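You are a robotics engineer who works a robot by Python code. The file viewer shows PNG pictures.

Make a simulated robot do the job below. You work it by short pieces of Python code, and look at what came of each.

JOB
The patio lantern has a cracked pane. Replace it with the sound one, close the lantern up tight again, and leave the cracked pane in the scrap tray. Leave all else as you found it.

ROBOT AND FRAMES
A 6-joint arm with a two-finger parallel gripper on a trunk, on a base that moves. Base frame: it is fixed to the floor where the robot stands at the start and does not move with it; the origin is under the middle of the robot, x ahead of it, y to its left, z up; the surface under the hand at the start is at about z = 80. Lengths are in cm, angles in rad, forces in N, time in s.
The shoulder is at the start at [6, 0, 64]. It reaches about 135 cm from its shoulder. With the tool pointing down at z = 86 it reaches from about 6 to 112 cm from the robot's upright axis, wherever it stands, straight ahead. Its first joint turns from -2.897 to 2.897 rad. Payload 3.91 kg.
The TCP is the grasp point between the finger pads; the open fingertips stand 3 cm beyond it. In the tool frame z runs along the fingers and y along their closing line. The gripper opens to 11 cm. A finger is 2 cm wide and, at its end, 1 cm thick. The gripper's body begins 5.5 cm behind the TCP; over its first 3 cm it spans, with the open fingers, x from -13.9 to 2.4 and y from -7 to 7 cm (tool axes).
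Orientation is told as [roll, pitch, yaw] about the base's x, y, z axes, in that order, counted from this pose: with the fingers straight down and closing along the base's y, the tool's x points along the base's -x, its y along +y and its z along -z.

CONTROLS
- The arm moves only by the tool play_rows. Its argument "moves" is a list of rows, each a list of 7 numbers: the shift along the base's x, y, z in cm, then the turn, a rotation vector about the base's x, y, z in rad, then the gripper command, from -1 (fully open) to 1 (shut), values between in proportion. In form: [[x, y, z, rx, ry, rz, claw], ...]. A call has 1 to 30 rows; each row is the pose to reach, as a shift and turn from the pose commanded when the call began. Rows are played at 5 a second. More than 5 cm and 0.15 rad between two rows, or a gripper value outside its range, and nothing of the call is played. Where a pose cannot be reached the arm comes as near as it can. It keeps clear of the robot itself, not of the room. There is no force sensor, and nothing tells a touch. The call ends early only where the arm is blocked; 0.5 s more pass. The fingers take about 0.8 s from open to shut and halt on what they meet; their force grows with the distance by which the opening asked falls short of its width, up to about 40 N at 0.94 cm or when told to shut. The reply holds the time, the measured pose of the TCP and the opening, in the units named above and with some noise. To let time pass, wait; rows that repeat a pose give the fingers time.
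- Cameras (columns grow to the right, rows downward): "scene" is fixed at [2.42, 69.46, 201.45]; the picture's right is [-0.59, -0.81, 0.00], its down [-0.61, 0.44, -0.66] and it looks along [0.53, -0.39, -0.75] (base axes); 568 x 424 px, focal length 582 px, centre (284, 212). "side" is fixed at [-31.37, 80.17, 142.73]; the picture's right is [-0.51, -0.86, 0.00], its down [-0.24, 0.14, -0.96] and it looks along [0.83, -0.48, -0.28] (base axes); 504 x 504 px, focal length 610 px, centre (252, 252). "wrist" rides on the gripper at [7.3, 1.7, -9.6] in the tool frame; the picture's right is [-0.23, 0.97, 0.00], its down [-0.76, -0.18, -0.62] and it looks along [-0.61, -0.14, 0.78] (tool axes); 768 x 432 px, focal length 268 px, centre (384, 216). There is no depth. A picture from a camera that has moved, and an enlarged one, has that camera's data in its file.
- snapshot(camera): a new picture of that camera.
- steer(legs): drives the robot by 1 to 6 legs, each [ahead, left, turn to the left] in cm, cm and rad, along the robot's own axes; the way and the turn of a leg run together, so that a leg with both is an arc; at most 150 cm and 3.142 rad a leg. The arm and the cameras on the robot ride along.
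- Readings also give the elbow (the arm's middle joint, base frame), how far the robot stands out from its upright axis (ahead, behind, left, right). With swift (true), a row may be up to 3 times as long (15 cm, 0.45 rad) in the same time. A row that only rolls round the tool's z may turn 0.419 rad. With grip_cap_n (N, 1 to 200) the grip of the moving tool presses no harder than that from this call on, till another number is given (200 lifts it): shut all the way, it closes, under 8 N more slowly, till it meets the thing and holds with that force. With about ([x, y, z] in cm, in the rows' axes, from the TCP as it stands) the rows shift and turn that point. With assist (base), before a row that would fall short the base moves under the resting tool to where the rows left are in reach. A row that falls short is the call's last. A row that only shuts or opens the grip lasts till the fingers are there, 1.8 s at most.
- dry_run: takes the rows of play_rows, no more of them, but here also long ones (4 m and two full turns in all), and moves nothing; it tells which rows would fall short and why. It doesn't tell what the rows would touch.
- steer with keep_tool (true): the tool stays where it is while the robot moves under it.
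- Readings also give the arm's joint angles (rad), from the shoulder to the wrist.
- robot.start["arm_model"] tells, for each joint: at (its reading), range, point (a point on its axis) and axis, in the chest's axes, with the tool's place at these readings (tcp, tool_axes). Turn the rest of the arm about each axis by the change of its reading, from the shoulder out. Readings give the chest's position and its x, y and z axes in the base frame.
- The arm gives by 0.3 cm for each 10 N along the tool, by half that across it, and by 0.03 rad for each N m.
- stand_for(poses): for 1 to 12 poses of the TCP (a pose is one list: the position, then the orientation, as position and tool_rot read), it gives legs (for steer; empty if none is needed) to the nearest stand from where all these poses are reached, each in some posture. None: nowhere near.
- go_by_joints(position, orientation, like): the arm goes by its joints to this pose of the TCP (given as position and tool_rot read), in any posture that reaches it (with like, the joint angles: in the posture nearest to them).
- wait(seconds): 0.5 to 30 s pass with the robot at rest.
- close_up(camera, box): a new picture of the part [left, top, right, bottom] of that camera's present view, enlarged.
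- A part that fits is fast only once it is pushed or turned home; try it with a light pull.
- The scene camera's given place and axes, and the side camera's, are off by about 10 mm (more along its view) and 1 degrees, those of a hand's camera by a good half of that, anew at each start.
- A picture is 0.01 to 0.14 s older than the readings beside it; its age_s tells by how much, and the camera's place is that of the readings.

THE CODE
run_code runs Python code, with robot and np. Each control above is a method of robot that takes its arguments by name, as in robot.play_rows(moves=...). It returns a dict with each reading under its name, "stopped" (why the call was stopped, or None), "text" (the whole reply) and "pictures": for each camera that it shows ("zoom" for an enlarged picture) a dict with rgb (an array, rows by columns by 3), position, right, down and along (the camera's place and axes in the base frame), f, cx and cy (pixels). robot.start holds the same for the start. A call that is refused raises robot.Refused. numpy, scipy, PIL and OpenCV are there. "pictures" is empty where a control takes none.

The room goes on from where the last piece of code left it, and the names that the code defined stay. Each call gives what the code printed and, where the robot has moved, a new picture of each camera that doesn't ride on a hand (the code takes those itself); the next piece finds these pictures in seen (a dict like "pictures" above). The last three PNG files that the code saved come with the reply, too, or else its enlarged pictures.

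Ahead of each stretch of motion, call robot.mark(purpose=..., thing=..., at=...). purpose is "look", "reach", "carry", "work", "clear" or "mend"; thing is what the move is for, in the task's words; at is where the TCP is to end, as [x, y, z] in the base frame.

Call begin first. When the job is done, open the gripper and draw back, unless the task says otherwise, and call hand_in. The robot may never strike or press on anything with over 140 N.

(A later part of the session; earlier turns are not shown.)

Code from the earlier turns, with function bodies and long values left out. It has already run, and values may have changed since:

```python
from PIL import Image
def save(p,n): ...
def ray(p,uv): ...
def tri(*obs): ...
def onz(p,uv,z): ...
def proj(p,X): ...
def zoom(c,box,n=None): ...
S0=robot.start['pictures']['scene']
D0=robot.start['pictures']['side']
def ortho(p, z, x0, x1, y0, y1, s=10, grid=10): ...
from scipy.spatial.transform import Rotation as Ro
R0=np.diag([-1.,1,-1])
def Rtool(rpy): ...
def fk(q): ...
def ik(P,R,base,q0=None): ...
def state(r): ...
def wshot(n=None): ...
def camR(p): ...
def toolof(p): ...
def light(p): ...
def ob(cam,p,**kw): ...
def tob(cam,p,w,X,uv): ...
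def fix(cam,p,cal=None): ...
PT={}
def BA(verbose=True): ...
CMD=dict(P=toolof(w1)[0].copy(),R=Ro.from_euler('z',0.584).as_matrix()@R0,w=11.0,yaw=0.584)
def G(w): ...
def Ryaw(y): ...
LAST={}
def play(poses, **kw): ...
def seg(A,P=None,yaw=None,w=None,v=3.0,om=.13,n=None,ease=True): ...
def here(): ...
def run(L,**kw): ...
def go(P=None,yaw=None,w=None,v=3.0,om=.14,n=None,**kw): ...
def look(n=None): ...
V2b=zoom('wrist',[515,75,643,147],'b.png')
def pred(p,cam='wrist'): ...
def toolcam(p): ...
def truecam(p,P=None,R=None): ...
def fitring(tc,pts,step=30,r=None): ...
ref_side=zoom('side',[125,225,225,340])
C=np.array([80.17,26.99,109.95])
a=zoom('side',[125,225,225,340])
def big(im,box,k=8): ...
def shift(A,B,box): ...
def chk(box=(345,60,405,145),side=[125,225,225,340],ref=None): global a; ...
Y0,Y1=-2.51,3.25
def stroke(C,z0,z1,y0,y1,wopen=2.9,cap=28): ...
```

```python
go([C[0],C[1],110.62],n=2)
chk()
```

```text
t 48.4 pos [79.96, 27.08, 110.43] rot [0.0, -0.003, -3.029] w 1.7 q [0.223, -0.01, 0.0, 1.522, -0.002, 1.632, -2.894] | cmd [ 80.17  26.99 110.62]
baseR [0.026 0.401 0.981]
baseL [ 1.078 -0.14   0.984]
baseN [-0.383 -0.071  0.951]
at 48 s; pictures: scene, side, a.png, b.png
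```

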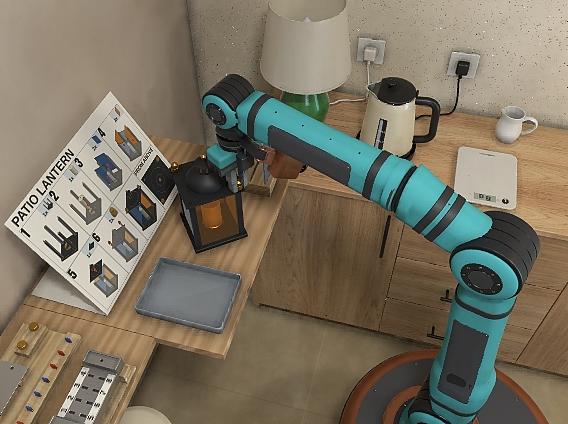

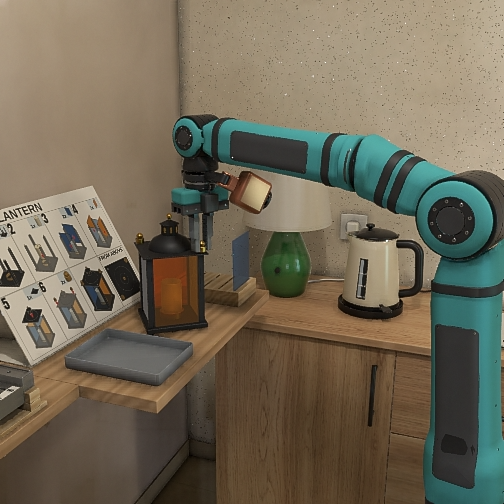

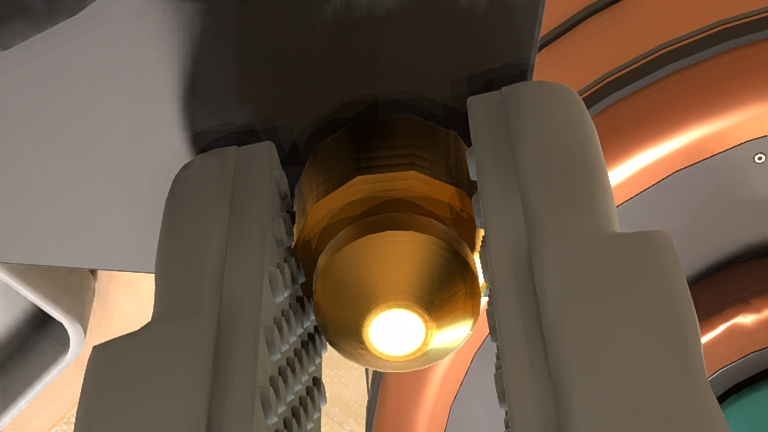

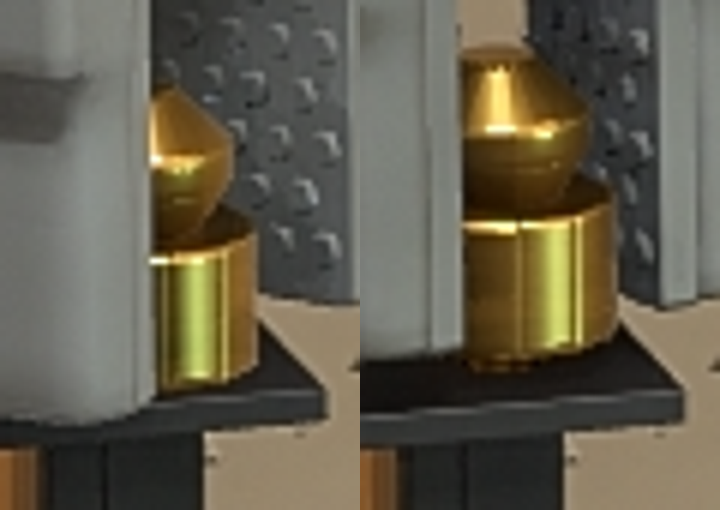

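```python
stroke(C,110.30,110.60,Y0,Y1)
chk()
```

```text
t 53.1 pos [79.99, 27.08, 110.42] rot [0.0, 0.002, -2.513] w 2.89 q [0.223, -0.012, 0.0, 1.524, 0.0, 1.623, 2.873] | cmd [ 80.17  26.99 110.3 ]
t 58.1 pos [80.09, 26.9, 110.76] rot [-0.002, -0.005, -3.031] w 1.68 q [0.225, -0.009, 0.0, 1.515, 0.002, 1.637, -2.896] | cmd [ 80.17  26.99 110.6 ]
baseR [0.329 0.646 0.977]
baseL [ 1.103 -0.114  0.983]
baseN [-0.031 -0.003  0.975]
at 58 s; pictures: scene, side, a.png, b.png
```

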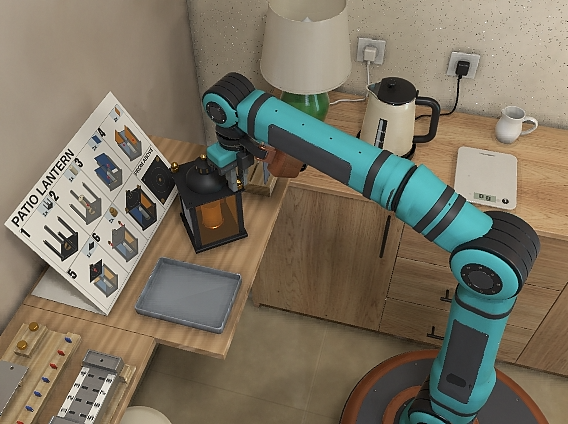

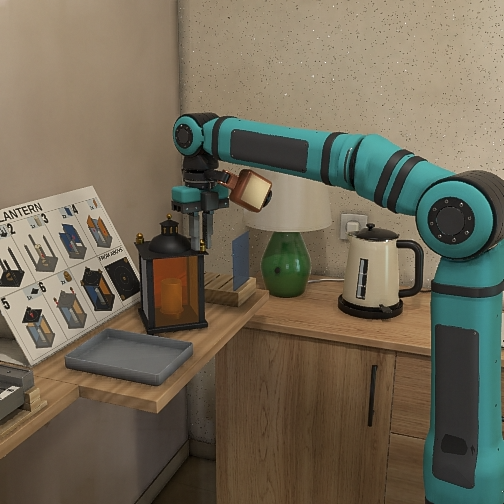

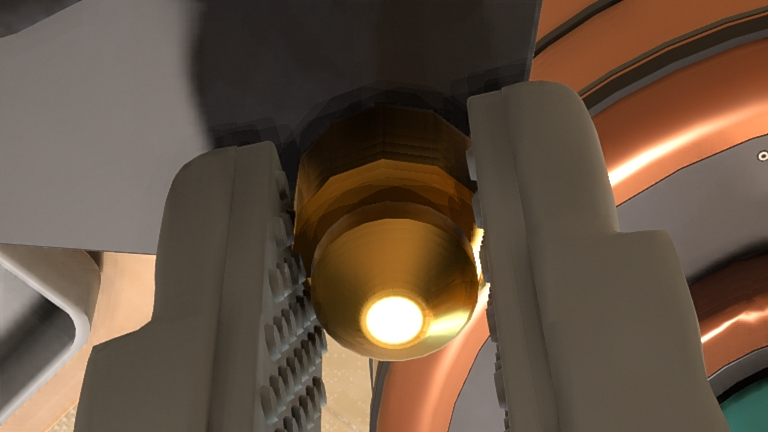

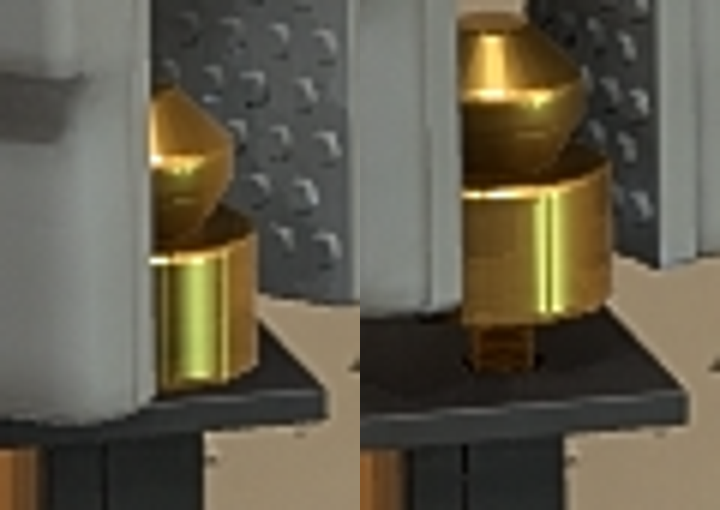

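```python
S=fix('scene',S0);D=fix('side',D0)
zt=zoom('scene',[110,235,260,375]);zu=zoom('side',[20,305,200,425])
save(zt,'b.png');save(zu,'c.png')
zz=zoom('scene',[20,200,290,402])
Image.fromarray(ortho(fix('scene',zz),89.9,50,100,20,80,16,5)).save('a.png')
```

```text
at 58 s; pictures: b.png, c.png, a.png
```

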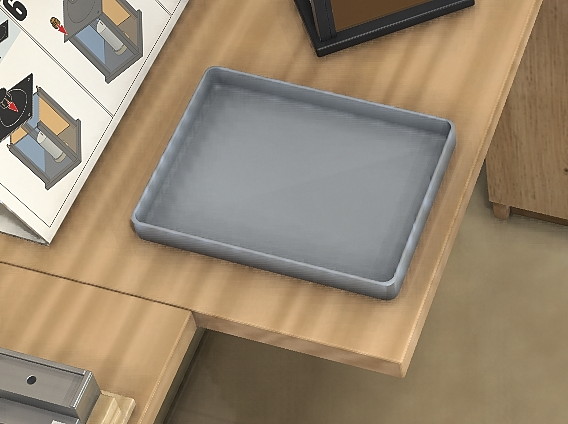

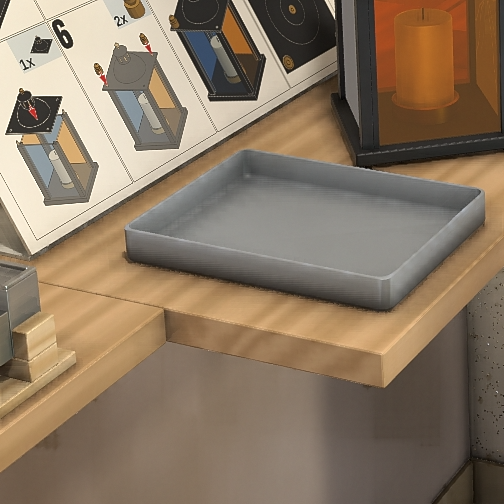

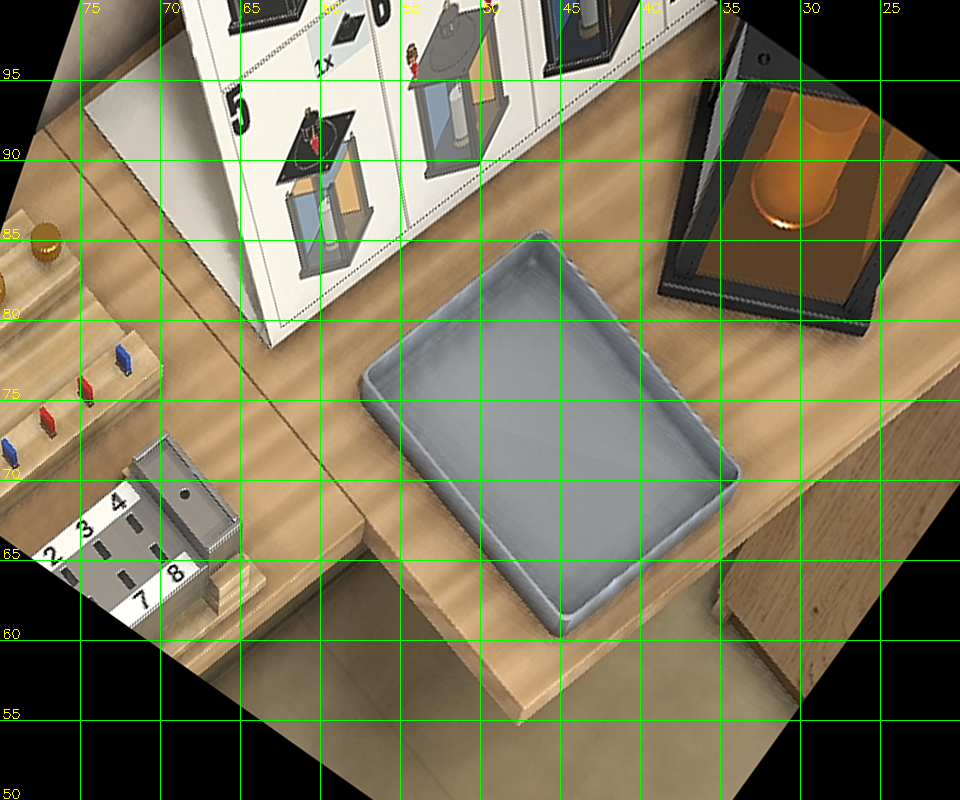

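```python
ob('scene',zt,tc1=(404,366),tc2=(193,311),sh=(49,243));ob('side',zu,tc1=(384,354),tc2=(164,309),sh=(33,254))
for n,a_,b_ in [('tc1',(404,366),(384,354)),('tc2',(193,311),(164,309)),('sh',(49,243),(33,254)),('trayBL',(133,218),(124,228)),('trayFL',(396,287),(389,281)),('trayFR',(455,123),(485,191)),('trayBR',(210,66),(243,150))]:
    print(n,*tri((fix('scene',zt),a_),(fix('side',zu),b_)))
V5=zoom('wrist',[326,140,454,212])
tc=toolcam(V5)
print(fitring(tc,[(304,219),(331,179),(383,159),(439,165),(473,195)]))
print(toolof(V5)[0],LAST['r']['position'])
```

```text
tc1 [55.45  47.168 89.737] [0.0, 0.0]
tc2 [67.697 57.061 89.547] [0.02, 0.02]
sh [78.135 63.008 90.225] [0.05, 0.05]
trayBL [75.402 57.468 91.983] [0.06, 0.06]
trayFL [59.776 45.003 92.057] [0.04, 0.04]
trayFR [68.914 34.266 92.12 ] [0.01, 0.01]
trayBR [84.174 46.726 92.052] [0.04, 0.04]
(array([-0.158, -0.   ,  2.586, -0.964,  0.93 ]), np.float64(22.16678376208888))
[ 80.079  26.915 110.684] [80.09, 26.9, 110.76]
at 58 s; pictures: 099_zoom.png
```

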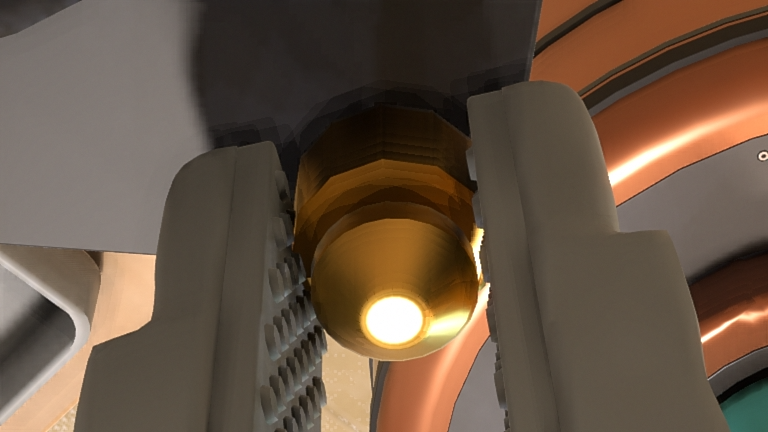

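```python
def uv2xy(u,v): return np.array([.766*u-.643*v,.643*u+.766*v])
A1=uv2xy(91.3,-1.3);A2=uv2xy(95.9,-1.3);print(A1,A2)
from scipy.interpolate import PchipInterpolator
def path(W,v=3.0,om=.145,nmin=2):
    # W: waypoints (P,yaw,w) after the present pose; one smooth flowing path
    K=[here()]+[(np.array(p,float),y,w) for p,y,w in W];X=np.array([np.r_[p,y,w] for p,y,w in K])
    d=[max(np.linalg.norm(X[i+1,:3]-X[i,:3])/(v if np.isscalar(v) else v[i]),abs(X[i+1,3]-X[i,3])/om,.5) for i in range(len(X)-1)]
    t=np.r_[0,np.cumsum(d)];f=PchipInterpolator(t,X);n=max(nmin,int(np.ceil(t[-1])))
    while True:
        Y=f(np.linspace(0,t[-1],n+1));dd=np.diff(Y,axis=0)
        if abs(dd[:,3]).max()<.149 and np.linalg.norm(dd[:,:3],axis=1).max()<4.9: break
        n+=1
    return [(y[:3],y[3],y[4]) for y in Y[1:]]
robot.mark(purpose='carry',thing='near lantern nut',at=[*A1,93.0])
L=path([([C[0],C[1],112.6],3.2,0),([76,30,114],2.5,0),([71.5,47,109],0.7,0),([A1[0],A1[1],101],-0.55,0),([*A1,95.2],-.873,0)],v=[.8,2,3,3,2])
print(len(L));run(L)
w5=look('a.png');V5=zoom('wrist',[326,140,454,212],'b.png');print(proj(fix('wrist',w5),[67.7,57.06,89.6]),proj(fix('wrist',w5),[55.45,47.17,89.7]))
```

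```text
[70.772 57.71 ] [74.295 60.668]
38
t 67.5 pos [70.83, 57.8, 95.4] rot [-0.001, -0.001, -0.874] w 1.68 q [-0.262, 0.154, 0.0, 1.604, 0.0, 1.382, 1.721] | cmd [70.772 57.71  95.2  ]
cam-derived tool [70.703 57.662 95.2  ] [-0.003  0.002 -0.873]
[343.526 142.992] [128.4   188.727]
at 67 s; pictures: scene, side, a.png, b.png
```

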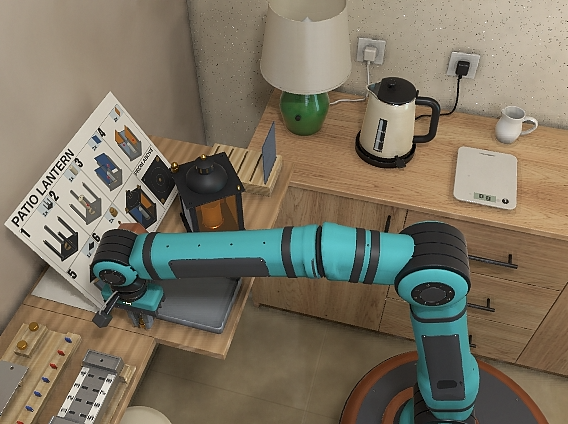

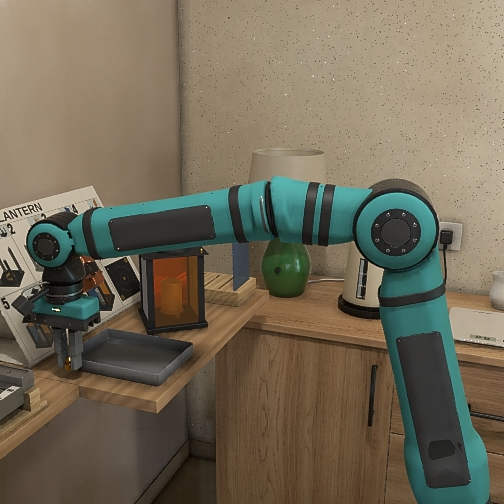

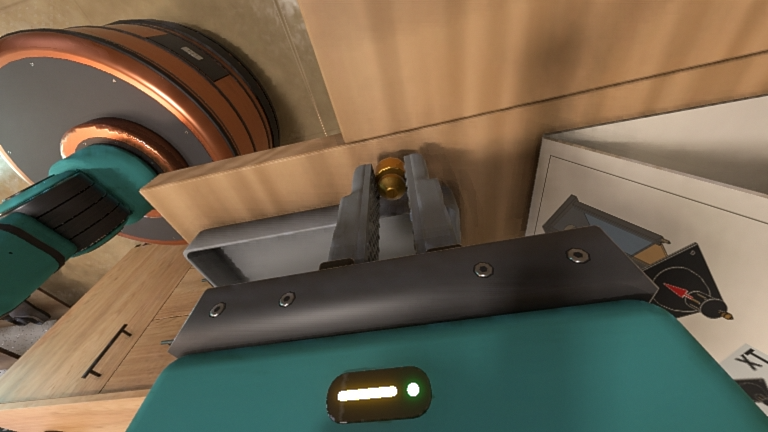

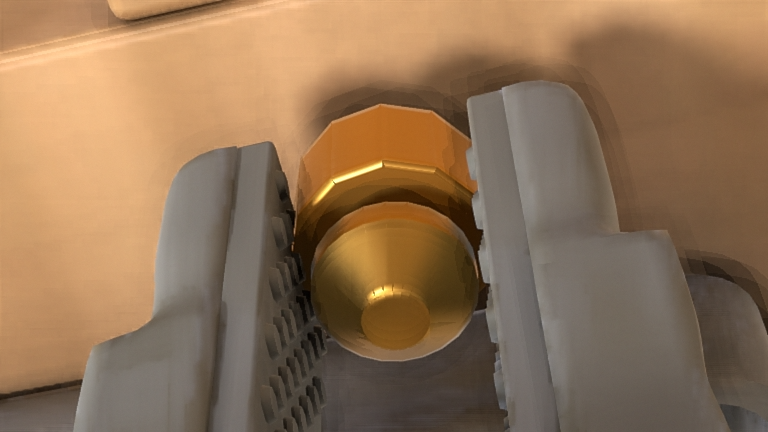

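```python
V5b=zoom('wrist',[110,160,238,280],'a.png');V5c=zoom('wrist',[300,100,428,172],'b.png');V5d=zoom('side',[30,315,114,399],'c.png')
print(proj(fix('wrist',V5b),[55.45,47.17,89.7]),proj(fix('wrist',V5b),[59.78,45,92.05]),proj(fix('wrist',V5c),[67.7,57.06,89.6]))
print(proj(fix('side',V5d),[70.77,57.72,95.3-3.42]),proj(fix('side',V5d),[70.77,57.72,89.7]))
```

```text
[219.956 103.431] [392.095 330.391] [261.184 258.004]
[237.438 313.158] [242.77  379.133]
at 67 s; pictures: a.png, b.png, c.png
```

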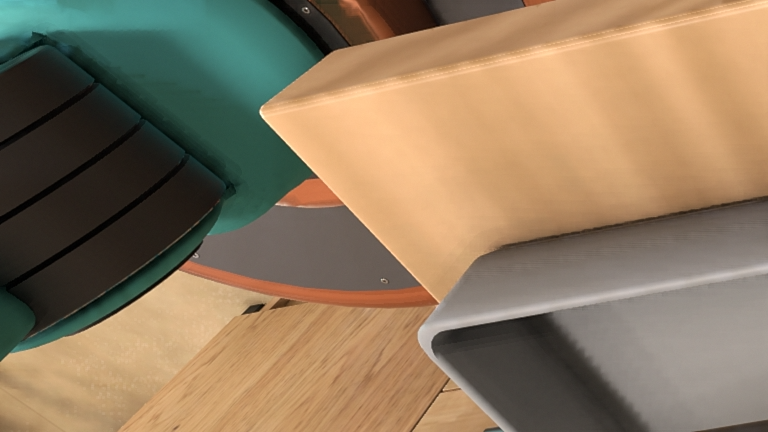

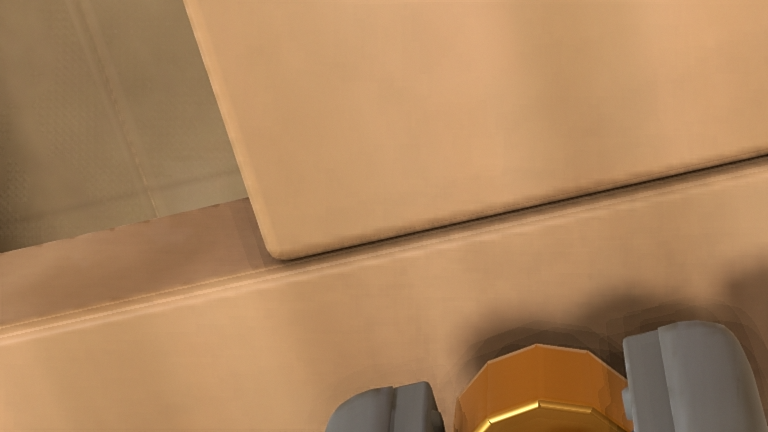

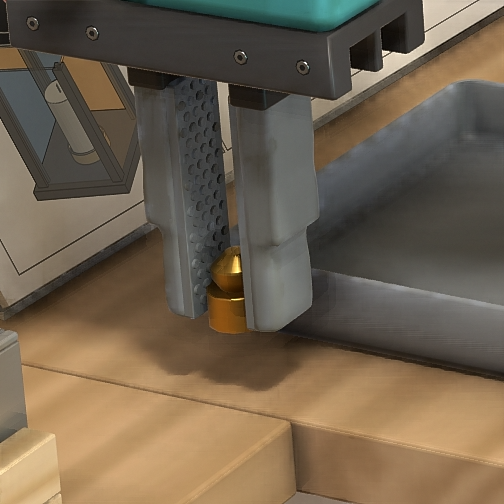

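```python
ob('wrist',V5b,tc1=(261,113));ob('wrist',V5c,tc2=(275,263));ob('side',V5d,tc2=(292,421))
tob('side',V5d,w5,(0.1,0.0,1.15),(229,248))
BA()
```

```text
{'scene': array([-0.558,  0.02 ,  0.625, -0.013, -0.005, -0.01 ]), 'side': array([ 0.58 ,  0.604,  0.54 ,  0.007, -0.003, -0.01 ]), 'wrist': array([-0.429,  0.27 , -0.732, -0.002,  0.001,  0.004])} cost 20.291139078219565
bN [82.229 38.58  90.657]
bR [79.01  26.196 90.915]
cF [ 91.863  23.347 106.755]
cL [ 94.453  36.661 106.819]
cN [ 81.355  39.331 106.655]
cR [ 78.7    26.007 106.659]
fin [ 86.558  31.297 114.299]
hF [ 90.937  24.769 106.792]
hN [ 82.309  37.865 106.724]
nutL [ 93.105  35.66  109.063]
nutR [ 80.095  26.927 109.014]
pF [ 94.971   7.164 105.736]
pN [ 88.661  14.927 105.74 ]
rkF [94.298  5.38  93.332]
s1F [94.89   6.781 93.341]
s1N [88.328 14.821 93.462]
s2N [91.419 17.349 93.378]
s3F [100.984  11.899  93.493]
s3N [94.457 19.91  93.5  ]
sh [78.316 62.923 90.127]
tab [93.152  2.057 89.984]
tc1 [55.925 46.961 89.379]
tc2 [67.86  57.007 89.468]
  res scene nutL [-0.085  0.023]
  res side nutL [ 0.082 -0.008]
  res scene pN [-0.078 -0.057]
  res scene bR [-0.059  0.11 ]
  res scene bN [ 0.079 -0.018]
  res side pF [-0.081 -0.006]
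  res side tab [-0.163  0.015]
  res wrist tab [-0.092  0.016]
  res scene tc1 [-0.002 -0.173]
  res scene (np.float64(0.0), np.float64(6.5), np.float64(3.0)) [ 0.002 -0.098]
  res side (np.float64(-1.0), np.float64(-5.5), np.float64(3.0)) [0.119 0.053]
  res side (np.float64(0.0), np.float64(6.5), np.float64(3.0)) [-0.014 -0.106]
  res side (np.float64(0.1), np.float64(0.0), np.float64(1.15)) [0.083 0.007]
at 67 s; pictures: none, as the robot has not moved
```

```python
go([*A1,92.78],v=.9)
b1=zoom('side',[30,315,114,399],'a.png')
robot.mark(purpose='clear',thing='near lantern nut',at=[*A1,92.8])
run([(CMD['P'].copy(),CMD['yaw'],2.9)])
b2=zoom('side',[30,315,114,399]);Image.fromarray(np.hstack([b1['rgb'],b2['rgb']])).save('a.png');V6=zoom('wrist',[326,140,454,212],'b.png');print(toolof(V6)[0])
```

```text
t 68.6 pos [70.78, 57.8, 93.31] rot [0.0, 0.001, -0.874] w 1.68 q [-0.262, 0.159, 0.0, 1.639, 0.002, 1.34, 1.719] | cmd [70.772 57.71  92.78 ]
t 69.1 pos [70.73, 57.73, 93.01] rot [-0.001, -0.001, -0.874] w 2.88 q [-0.262, 0.159, 0.0, 1.641, 0.0, 1.339, 1.719] | cmd [70.772 57.71  92.78 ]
[70.755 57.704 92.905]
at 69 s; pictures: scene, side, a.png, b.png
```

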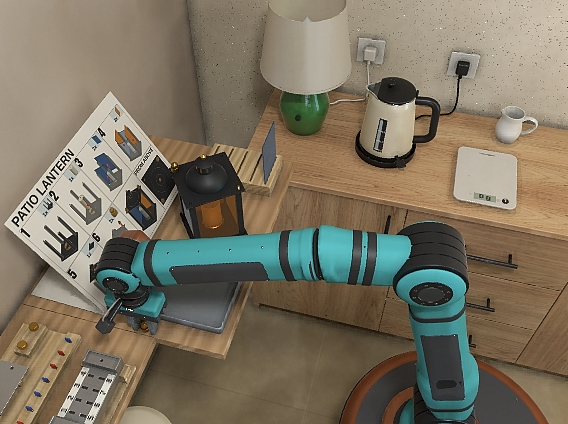

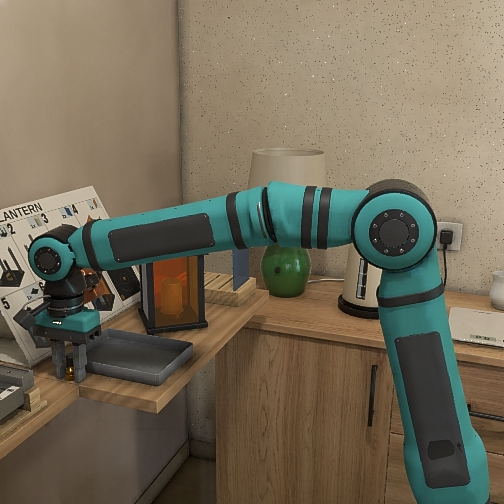

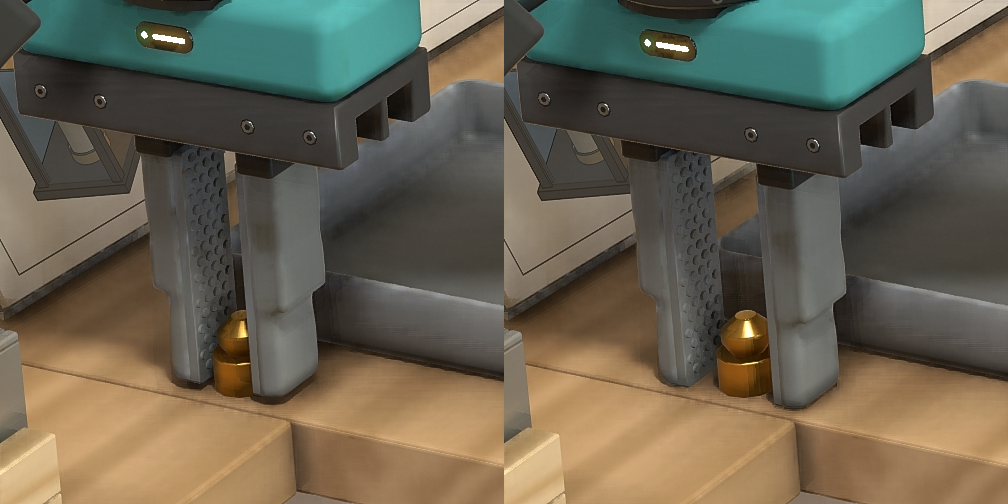

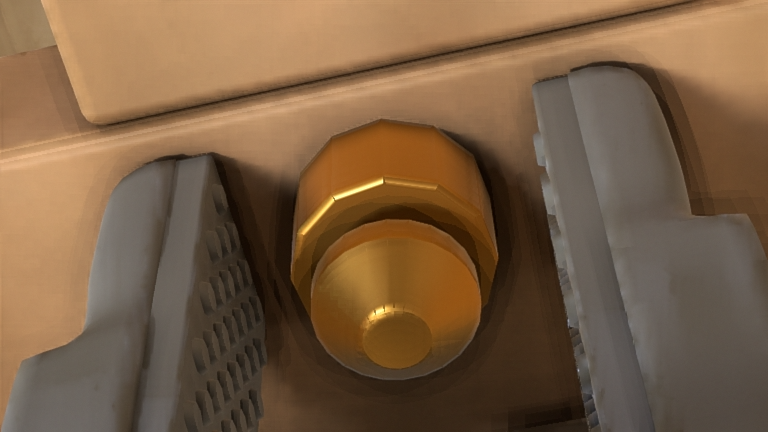

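```python
NL=PT['nutL'].copy()
q=fix('wrist',V2b)
vs=np.array([onz(q,uv,NL[2]-1.2) for uv in [(527,122),(489,156),(463,200),(459,236),(566,109),(606,110)]])-NL
print(np.hypot(vs[:,0],vs[:,1]),np.degrees(np.arctan2(vs[:,1],vs[:,0]))%30)
robot.mark(purpose='reach',thing='far lantern nut',at=[NL[0],NL[1],110])
CL=NL[:2]+[.06,.03]
L=path([([*A1,97.5],-.9,2.9),([76,53,110],-1.4,2.9),([87,43,116],-2.1,2.9),([*CL,113.3],-2.566,2.9)],v=[1.6,3.2,3.2,2.2])
print(len(L));run(L)
w6=look('a.png');V6=zoom('wrist',[326,120,454,192],'b.png');pred(V6);V6b=zoom('wrist',[200,0,456,144],'c.png');pred(V6b)
```

```text
[0.887 0.853 0.877 0.938 0.873 0.925] [18.459 19.888 25.121 24.7   20.821 19.558]
17
t 73.6 pos [91.5, 37.82, 114.95] rot [-0.006, 0.001, -2.442] w 2.88 q [0.143, 0.271, 0.0, 1.089, 0.005, 1.778, 2.883] | cmd [ 93.165  35.69  113.3  ]
cam-derived tool [ 91.449  37.721 114.843] [-0.004  0.002 -2.442]
{'bN': array([152., 162.]), 'nutL': array([631., 154.])}
{'cL': array([675., 324.])}
at 74 s; pictures: scene, side, a.png, b.png, c.png
```

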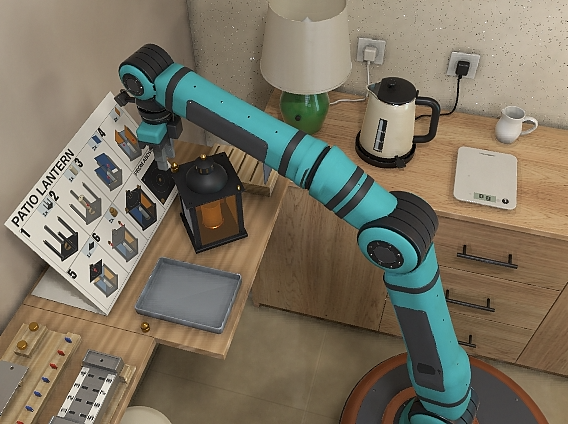

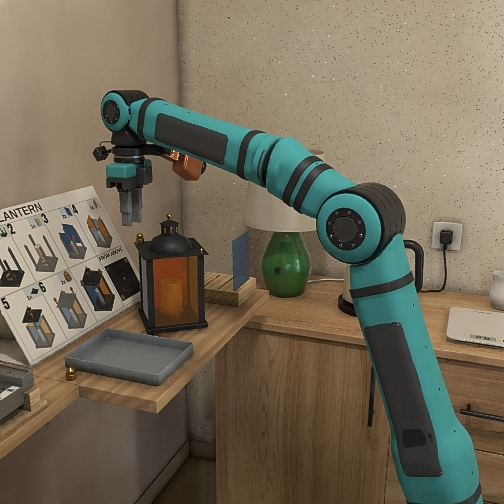

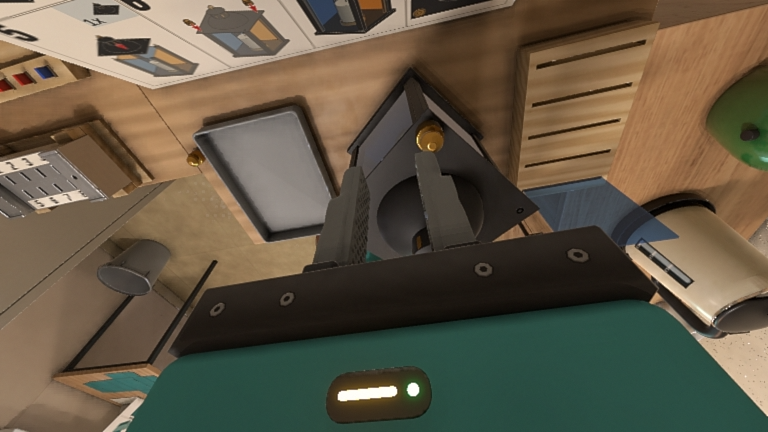

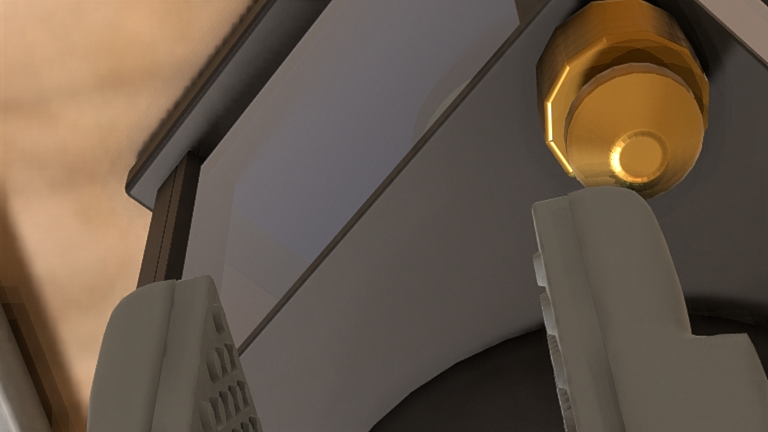

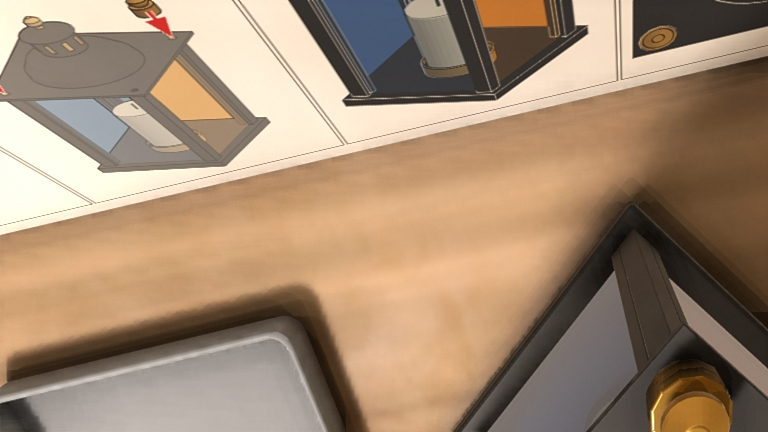

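```python
print(LAST['r']['text']);print({k:v for k,v in LAST['r'].items() if k not in('text','pictures')})
for P,y,w in L[-5:]: print(P,y,ik(P,Ryaw(y),(20.35,3.04,.58),[.14,.27,0,1.1,0,1.78,2.8])[0])
```

```text
time: 73.6
position: [91.5, 37.82, 114.95]
tool_rot: [-0.006, 0.001, -2.442]
gripper_width: 2.88
joint angles: [0.143, 0.271, 0.0, 1.089, 0.005, 1.778, 2.883]
elbow: [43.43, 14.88, 119.98]
out of reach, approached as far as the arm can: row 16 (row 16: the arm would meet the robot's body; short by 0.8 cm and 0.035 rad)
joints allow a turn about the tool's z of: [0.0, -5.76]
robot x, y, heading: [20.34, 3.03, 0.578]
stands out: [88.9, 30.5, 30.5, 30.5]
chest position: [25.38, 6.5, 63.98]
chest axes: [[0.8346, 0.5509, -0.0042], [-0.5509, 0.8346, 0.0005], [0.0038, 0.0019, 1.0]]
{'stopped': None, 'time': 73.6, 'position': [91.5, 37.82, 114.95], 'tool_rot': [-0.006, 0.001, -2.442], 'gripper_width': 2.88, 'joint angles': [0.143, 0.271, 0.0, 1.089, 0.005, 1.778, 2.883], 'elbow': [43.43, 14.88, 119.98], 'out of reach, approached as far as the arm can': "row 16 (row 16: the arm would meet the robot's body; short by 0.8 cm and 0.035 rad)", "joints allow a turn about the tool's z of": [0.0, -5.76], 'robot x, y, heading': [20.34, 3.03, 0.578], 'stands out': [88.9, 30.5, 30.5, 30.5], 'chest position': [25.38, 6.5, 63.98], 'chest axes': [[0.8346, 0.5509, -0.0042], [-0.5509, 0.8346, 0.0005], [0.0038, 0.0019, 1.0]]}
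[ 87.868  42.07  115.977] -2.1614881066044775 [0.062 0.268 0.    1.085 0.001 1.792 2.68 ]
[ 89.423  40.362 115.779] -2.2733097482093787 [0.093 0.278 0.    1.075 0.001 1.792 2.761]
[ 90.84   38.726 115.316] -2.3784133768273676 [0.121 0.285 0.    1.074 0.001 1.786 2.837]
[ 92.096  37.168 114.514] -2.476182343682792 [0.148 0.29  0.    1.083 0.001 1.772 2.909]
[ 93.165  35.69  113.3  ] -2.5659999999999994 [0.172 0.291 0.    1.105 0.001 1.75  2.974]
at 74 s; pictures: none, as the robot has not moved
```

```python
def resync(p=None):
    r=LAST['r'];P=np.array(r['position']);rp=np.array(r['tool_rot'])
    if p is not None:
        P2,R2=toolof(p);P=(P+P2)/2;rp=(rp+Ro.from_matrix(R2@R0).as_euler('xyz'))/2
    CMD['P']=P;CMD['R']=Rtool(rp);CMD['yaw']=rp[2]+2*np.pi*np.round((CMD['yaw']-rp[2])/2/np.pi)
resync(w6);print(CMD)
def rowsof(poses):
    rows=[];prev=np.zeros(3)
    for P,R,w in poses:
        rv=Ro.from_matrix(R@CMD['R'].T).as_rotvec();a=np.linalg.norm(rv)
        if a>1e-6: rv=min([rv*(a+k*2*np.pi)/a for k in(-1,0,1)],key=lambda v:np.linalg.norm(v-prev))
        prev=rv;rows.append([*map(float,np.array(P)-CMD['P']),*map(float,rv),G(w)])
    return rows
def dry(L): return robot.dry_run(moves=rowsof([(P,Ryaw(y) if np.isscalar(y) else y,w) for P,y,w in L]))['text']
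for y in (-2.3,-2.44,-2.5,-2.56):
    print(y,dry([([*CL,113],-2.3,2.9),([*CL,110],-2.3,2.9),([*CL,110],y,2.9),([*CL,111],y,2.9)]))
for y in (3.1,3.25,3.33):
    print(y,dry([([*CL,113],-2.3,2.9),([*CL,110.5],-2.3,2.9),([*CL,110.5],0,2.9),([*CL,110.5],2,2.9),([*CL,110.5],y,2.9),([*CL,113],y,2.9)]))
ob('wrist',V6,nutL=(640,158));BA(False);print(PT['nutL'],PT['nutR'])
```

```text
{'P': array([ 91.475,  37.771, 114.897]), 'R': array([[ 0.765,  0.644, -0.002],
       [ 0.644, -0.765,  0.005],
       [ 0.001, -0.005, -1.   ]]), 'w': np.float64(2.9), 'yaw': np.float64(-2.4419198283201498)}
-2.3 every row is in reach
-2.44 every row is in reach
-2.5 every row is in reach
-2.56 every row is in reach
3.1 every row is in reach
3.25 every row is in reach
3.33 every row is in reach
[ 93.107  35.62  109.091] [ 80.098  26.926 109.016]
at 74 s; pictures: scene, side
```

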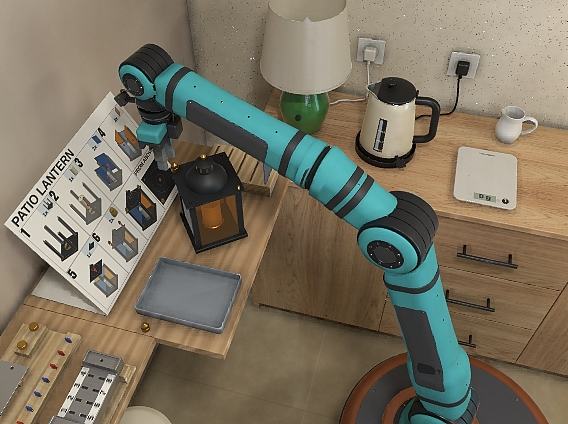

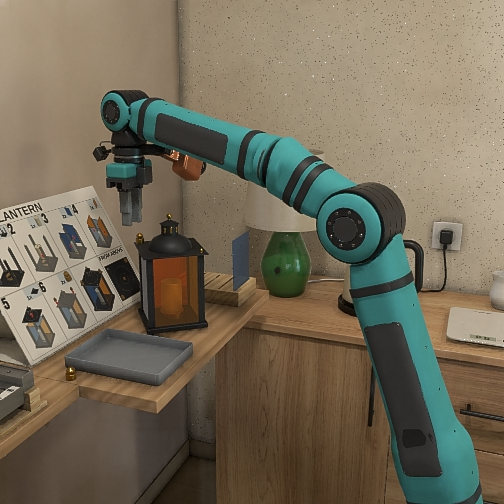

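```python
_play=play
def play(poses,**kw):
    for i in range(0,len(poses),30):
        ch=poses[i:i+30]
        t=robot.dry_run(moves=rowsof(ch))['text']
        if 'every row is in reach' not in t: raise RuntimeError('dry run: '+t)
        out=_play(ch,**kw)
        for k in out:
            if 'reach' in k or 'short' in k or 'block' in k: print('!!!',k,out[k]);raise RuntimeError('short')
        if out['stopped']: raise RuntimeError('stopped')
    return out
CL=PT['nutL'][:2].copy()
go([*CL,112.8],-2.44,v=1.6)
w7=look();V7=zoom('wrist',[326,120,454,192],'a.png');pred(V7);print(proj(toolcam(V7),[0,0,3.75]))
zoom('side',[105,190,189,274],'b.png')
```

```text
t 74.6 pos [93.16, 35.55, 112.95] rot [0.002, 0.002, -2.44] w 2.88 q [0.176, 0.271, 0.0, 1.127, -0.002, 1.738, 2.847] | cmd [ 93.107  35.62  112.8  ]
cam-derived tool [ 93.104  35.633 112.986] [ 0.003  0.003 -2.44 ]
{'bN': array([ 20., 224.]), 'cL': array([357.,  39.]), 'nutL': array([389., 287.])}
[389.311 293.081]
at 75 s; pictures: scene, side, a.png, b.png
```

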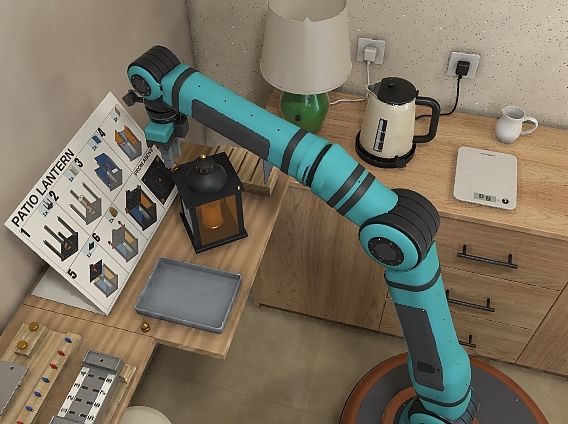

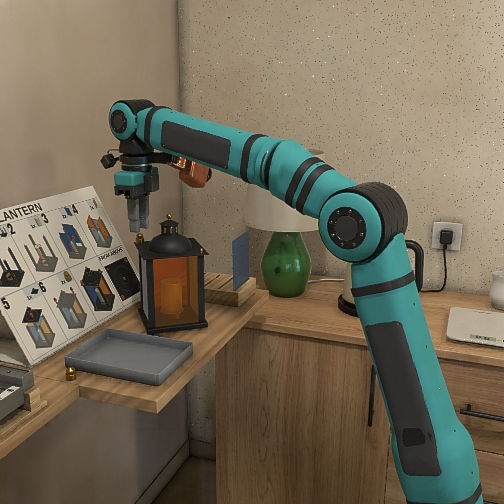

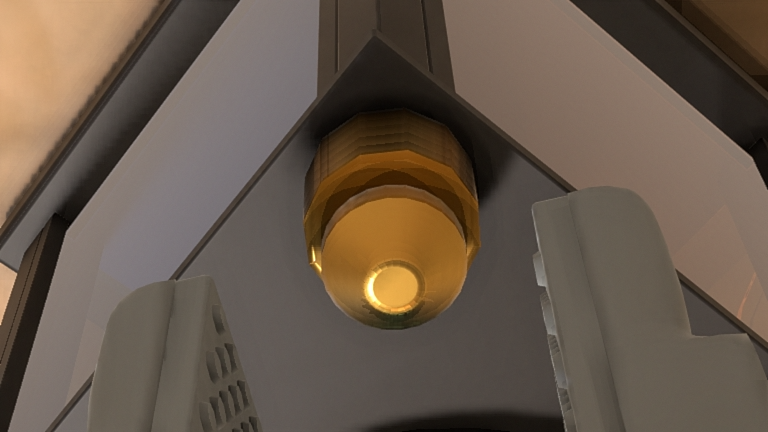

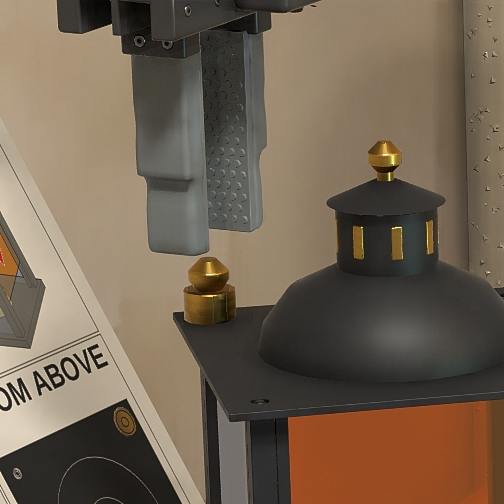

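```python
CL=CL+[.035,-.04]
go([*CL,109.98],-2.54,v=1.1)
V8=zoom('wrist',[326,140,454,212],'c.png')
robot.mark(purpose='work',thing='far lantern nut',at=[*CL,110.0])
refL=zoom('side',[125,225,225,340])
def lshift(ref):
    global a
    a=zoom('side',[125,225,225,340]);s=np.array([shift(ref['rgb'],a['rgb'],b) for b in [(365,420,405,455),(85,360,110,400),(120,440,160,480)]]);print(s.round(2).tolist());return abs(s[:,:2]).max()
L=[(CMD['P'].copy(),CMD['yaw'],0.)];L+=seg(L[-1],yaw=-2.54+.45,n=3);run(L,grip_cap_n=28)
if lshift(refL)<4:
    go([*CL,110.12],3.28,om=.40);lshift(refL)
def chkL():
    zoom('wrist',[326,140,454,212],'a.png');b=(55,10,135,100)
    Image.fromarray(np.hstack([big(ref_side['rgb'],b,6),big(a['rgb'],b,6)])).save('b.png')
chkL()
```

```text
t 75.8 pos [93.21, 35.68, 110.12] rot [0.003, 0.0, -2.535] w 2.88 q [0.178, 0.26, 0.0, 1.194, -0.002, 1.682, 2.939] | cmd [ 93.142  35.58  109.98 ]
t 77.5 pos [93.22, 35.68, 110.08] rot [0.002, -0.003, -2.088] w 1.78 q [0.178, 0.26, 0.0, 1.196, -0.002, 1.681, 2.492] | cmd [ 93.142  35.58  109.98 ]
[[-0.34, 0.03, 0.99], [-0.0, -0.06, 0.99], [-0.44, -0.06, 0.96]]
t 81.5 pos [93.22, 35.69, 110.16] rot [0.004, -0.006, -2.997] w 1.78 q [0.176, 0.262, 0.0, 1.19, -0.002, 1.689, -2.878] | cmd [ 93.142  35.58  110.12 ]
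[[-0.34, 0.03, 0.99], [-0.01, -0.08, 0.99], [-0.45, -0.06, 0.96]]
at 81 s; pictures: scene, side, c.png, a.png, b.png
```

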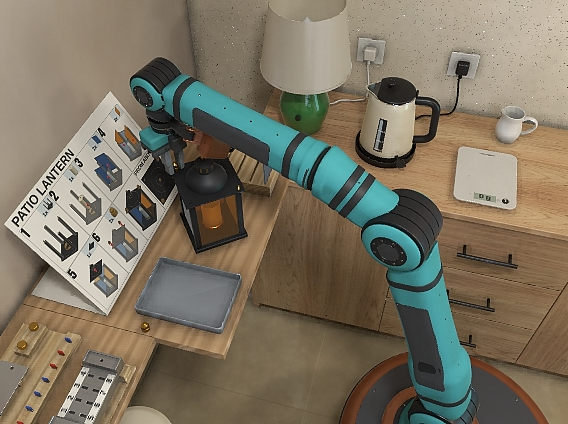

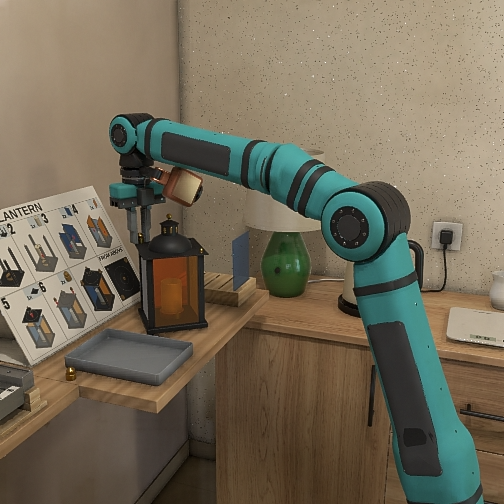

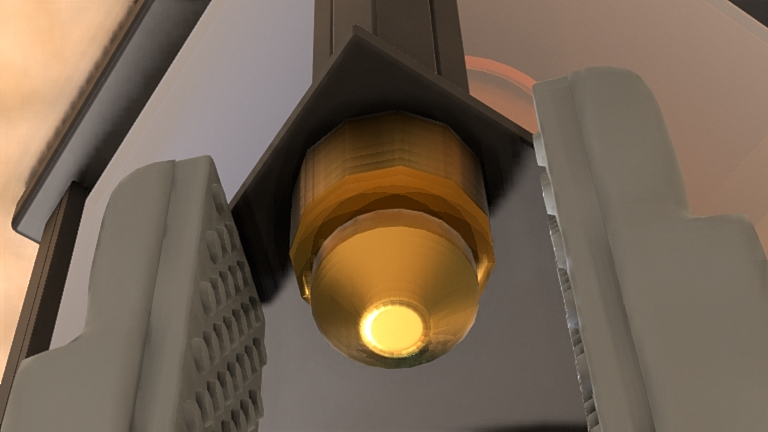

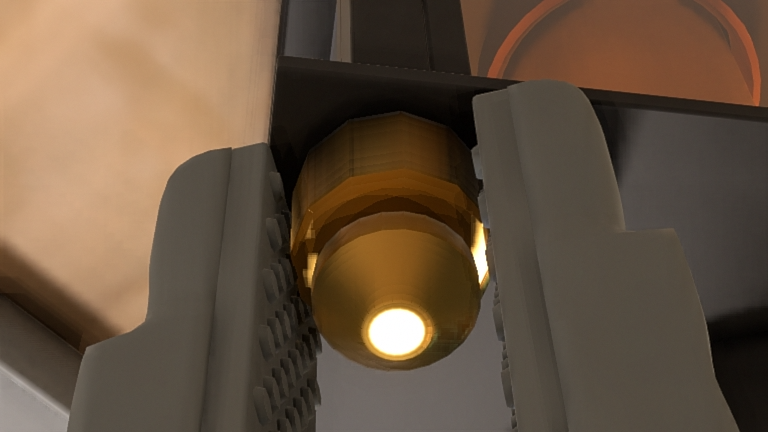

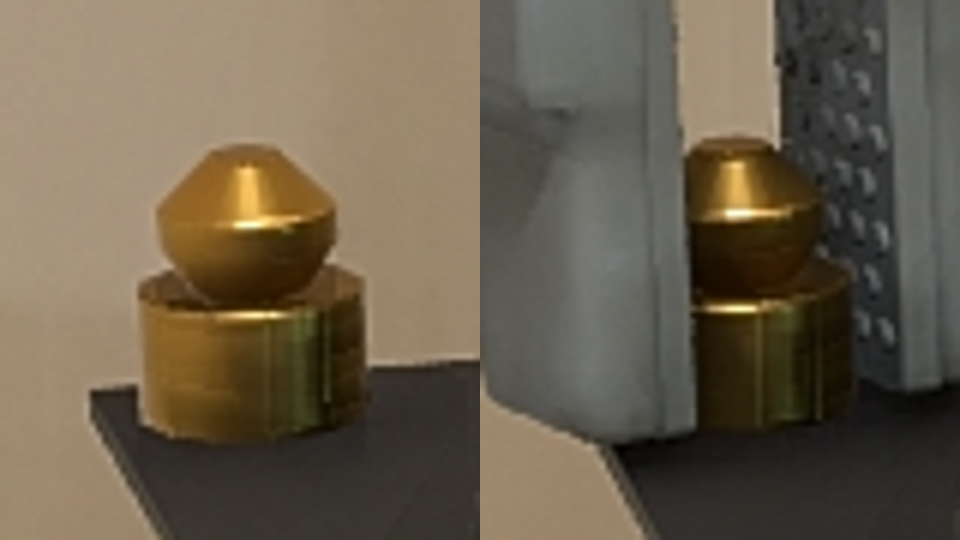

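```python
YL0,YL1=-2.50,3.28
for k in (1,2,3):
    z=110.0+.068*k
    stroke(CL,z,z+(.12 if k<3 else .28),YL0,YL1)
    if lshift(refL)>5: break
chkL()
```

```text
t 86.4 pos [93.2, 35.52, 110.19] rot [0.003, 0.001, -2.505] w 2.92 q [0.176, 0.258, 0.0, 1.196, -0.003, 1.681, 2.909] | cmd [ 93.142  35.58  110.068]
t 91.3 pos [93.19, 35.52, 110.22] rot [0.001, 0.002, -3.002] w 1.69 q [0.176, 0.26, 0.0, 1.194, -0.002, 1.682, -2.875] | cmd [ 93.142  35.58  110.188]
[[-0.44, 0.04, 0.98], [-0.06, -0.0, 0.99], [-0.45, -0.05, 0.96]]
t 96.0 pos [93.3, 35.68, 110.27] rot [0.009, -0.003, -2.496] w 2.88 q [0.175, 0.262, 0.0, 1.192, -0.009, 1.684, 2.906] | cmd [ 93.142  35.58  110.136]
t 100.9 pos [93.23, 35.65, 110.23] rot [0.001, -0.002, -3.004] w 1.68 q [0.178, 0.262, 0.0, 1.189, 0.0, 1.688, -2.875] | cmd [ 93.142  35.58  110.256]
[[-0.5, 0.01, 0.98], [-0.12, 0.07, 0.99], [-0.46, -0.05, 0.96]]
t 105.7 pos [93.22, 35.7, 110.21] rot [0.007, 0.004, -2.502] w 2.9 q [0.175, 0.26, 0.0, 1.192, -0.007, 1.681, 2.908] | cmd [ 93.142  35.58  110.204]
t 110.6 pos [93.28, 35.63, 110.52] rot [0.005, -0.001, -3.003] w 1.7 q [0.176, 0.262, 0.0, 1.185, -0.003, 1.691, -2.875] | cmd [ 93.142  35.58  110.484]
[[-0.5, -0.16, 0.98], [-0.14, 0.05, 0.99], [-0.44, -0.04, 0.96]]
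at 111 s; pictures: scene, side, a.png, b.png
```

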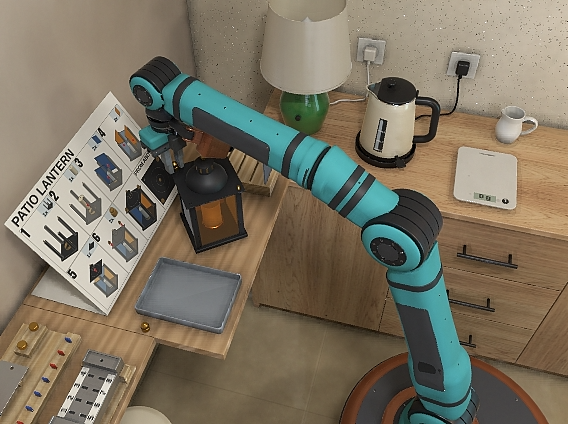

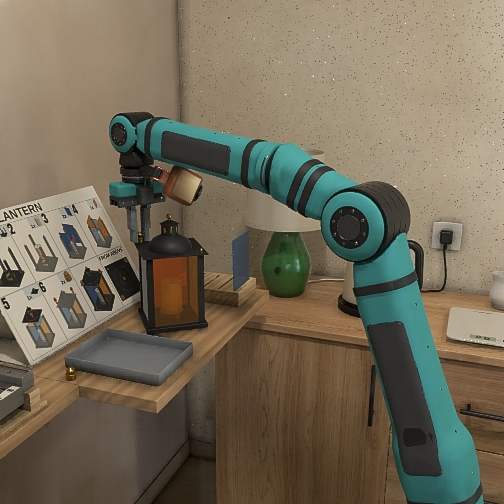

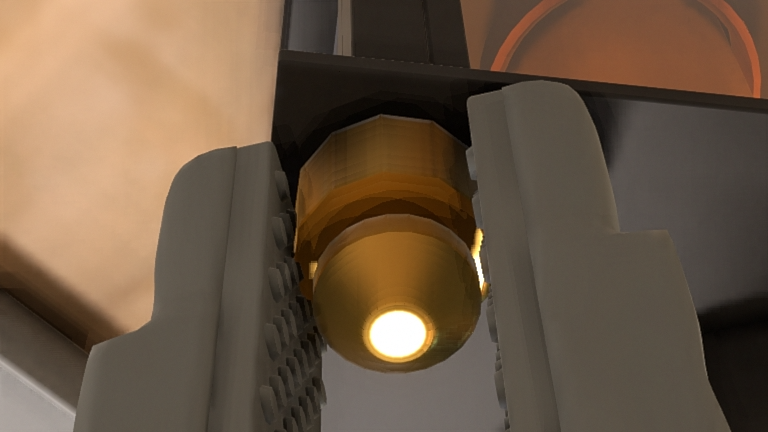

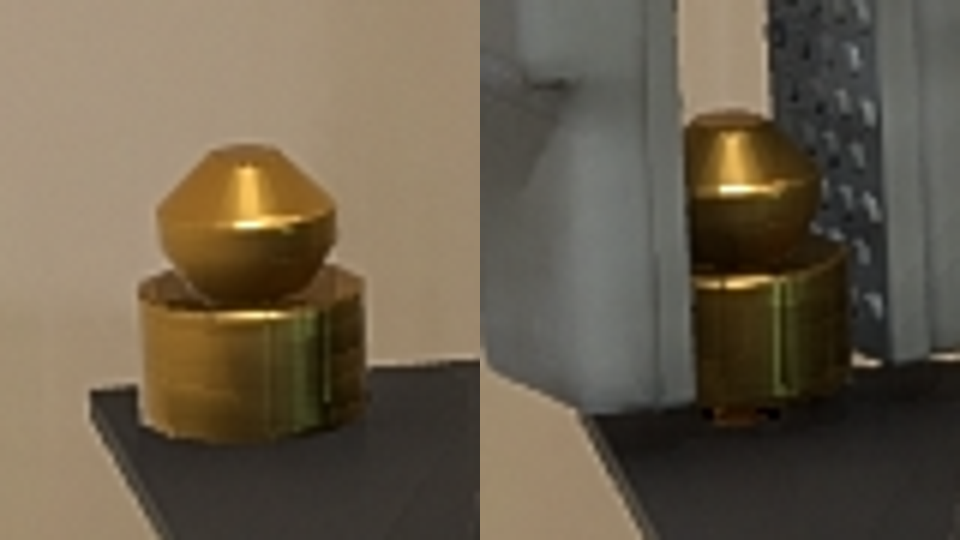

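```python
stroke(CL,110.28,110.60,YL0,YL1);lshift(refL);chkL()
```

```text
t 115.3 pos [93.27, 35.67, 110.38] rot [0.002, 0.0, -2.501] w 2.9 q [0.176, 0.262, 0.0, 1.189, -0.002, 1.686, 2.908] | cmd [ 93.142  35.58  110.28 ]
t 120.3 pos [93.18, 35.78, 110.65] rot [0.006, 0.001, -3.0] w 1.78 q [0.176, 0.264, 0.0, 1.18, -0.005, 1.696, -2.876] | cmd [ 93.142  35.58  110.6  ]
[[-0.51, -0.17, 0.98], [-0.16, 0.11, 0.99], [-0.46, -0.05, 0.96]]
at 120 s; pictures: scene, side, a.png, b.png
```

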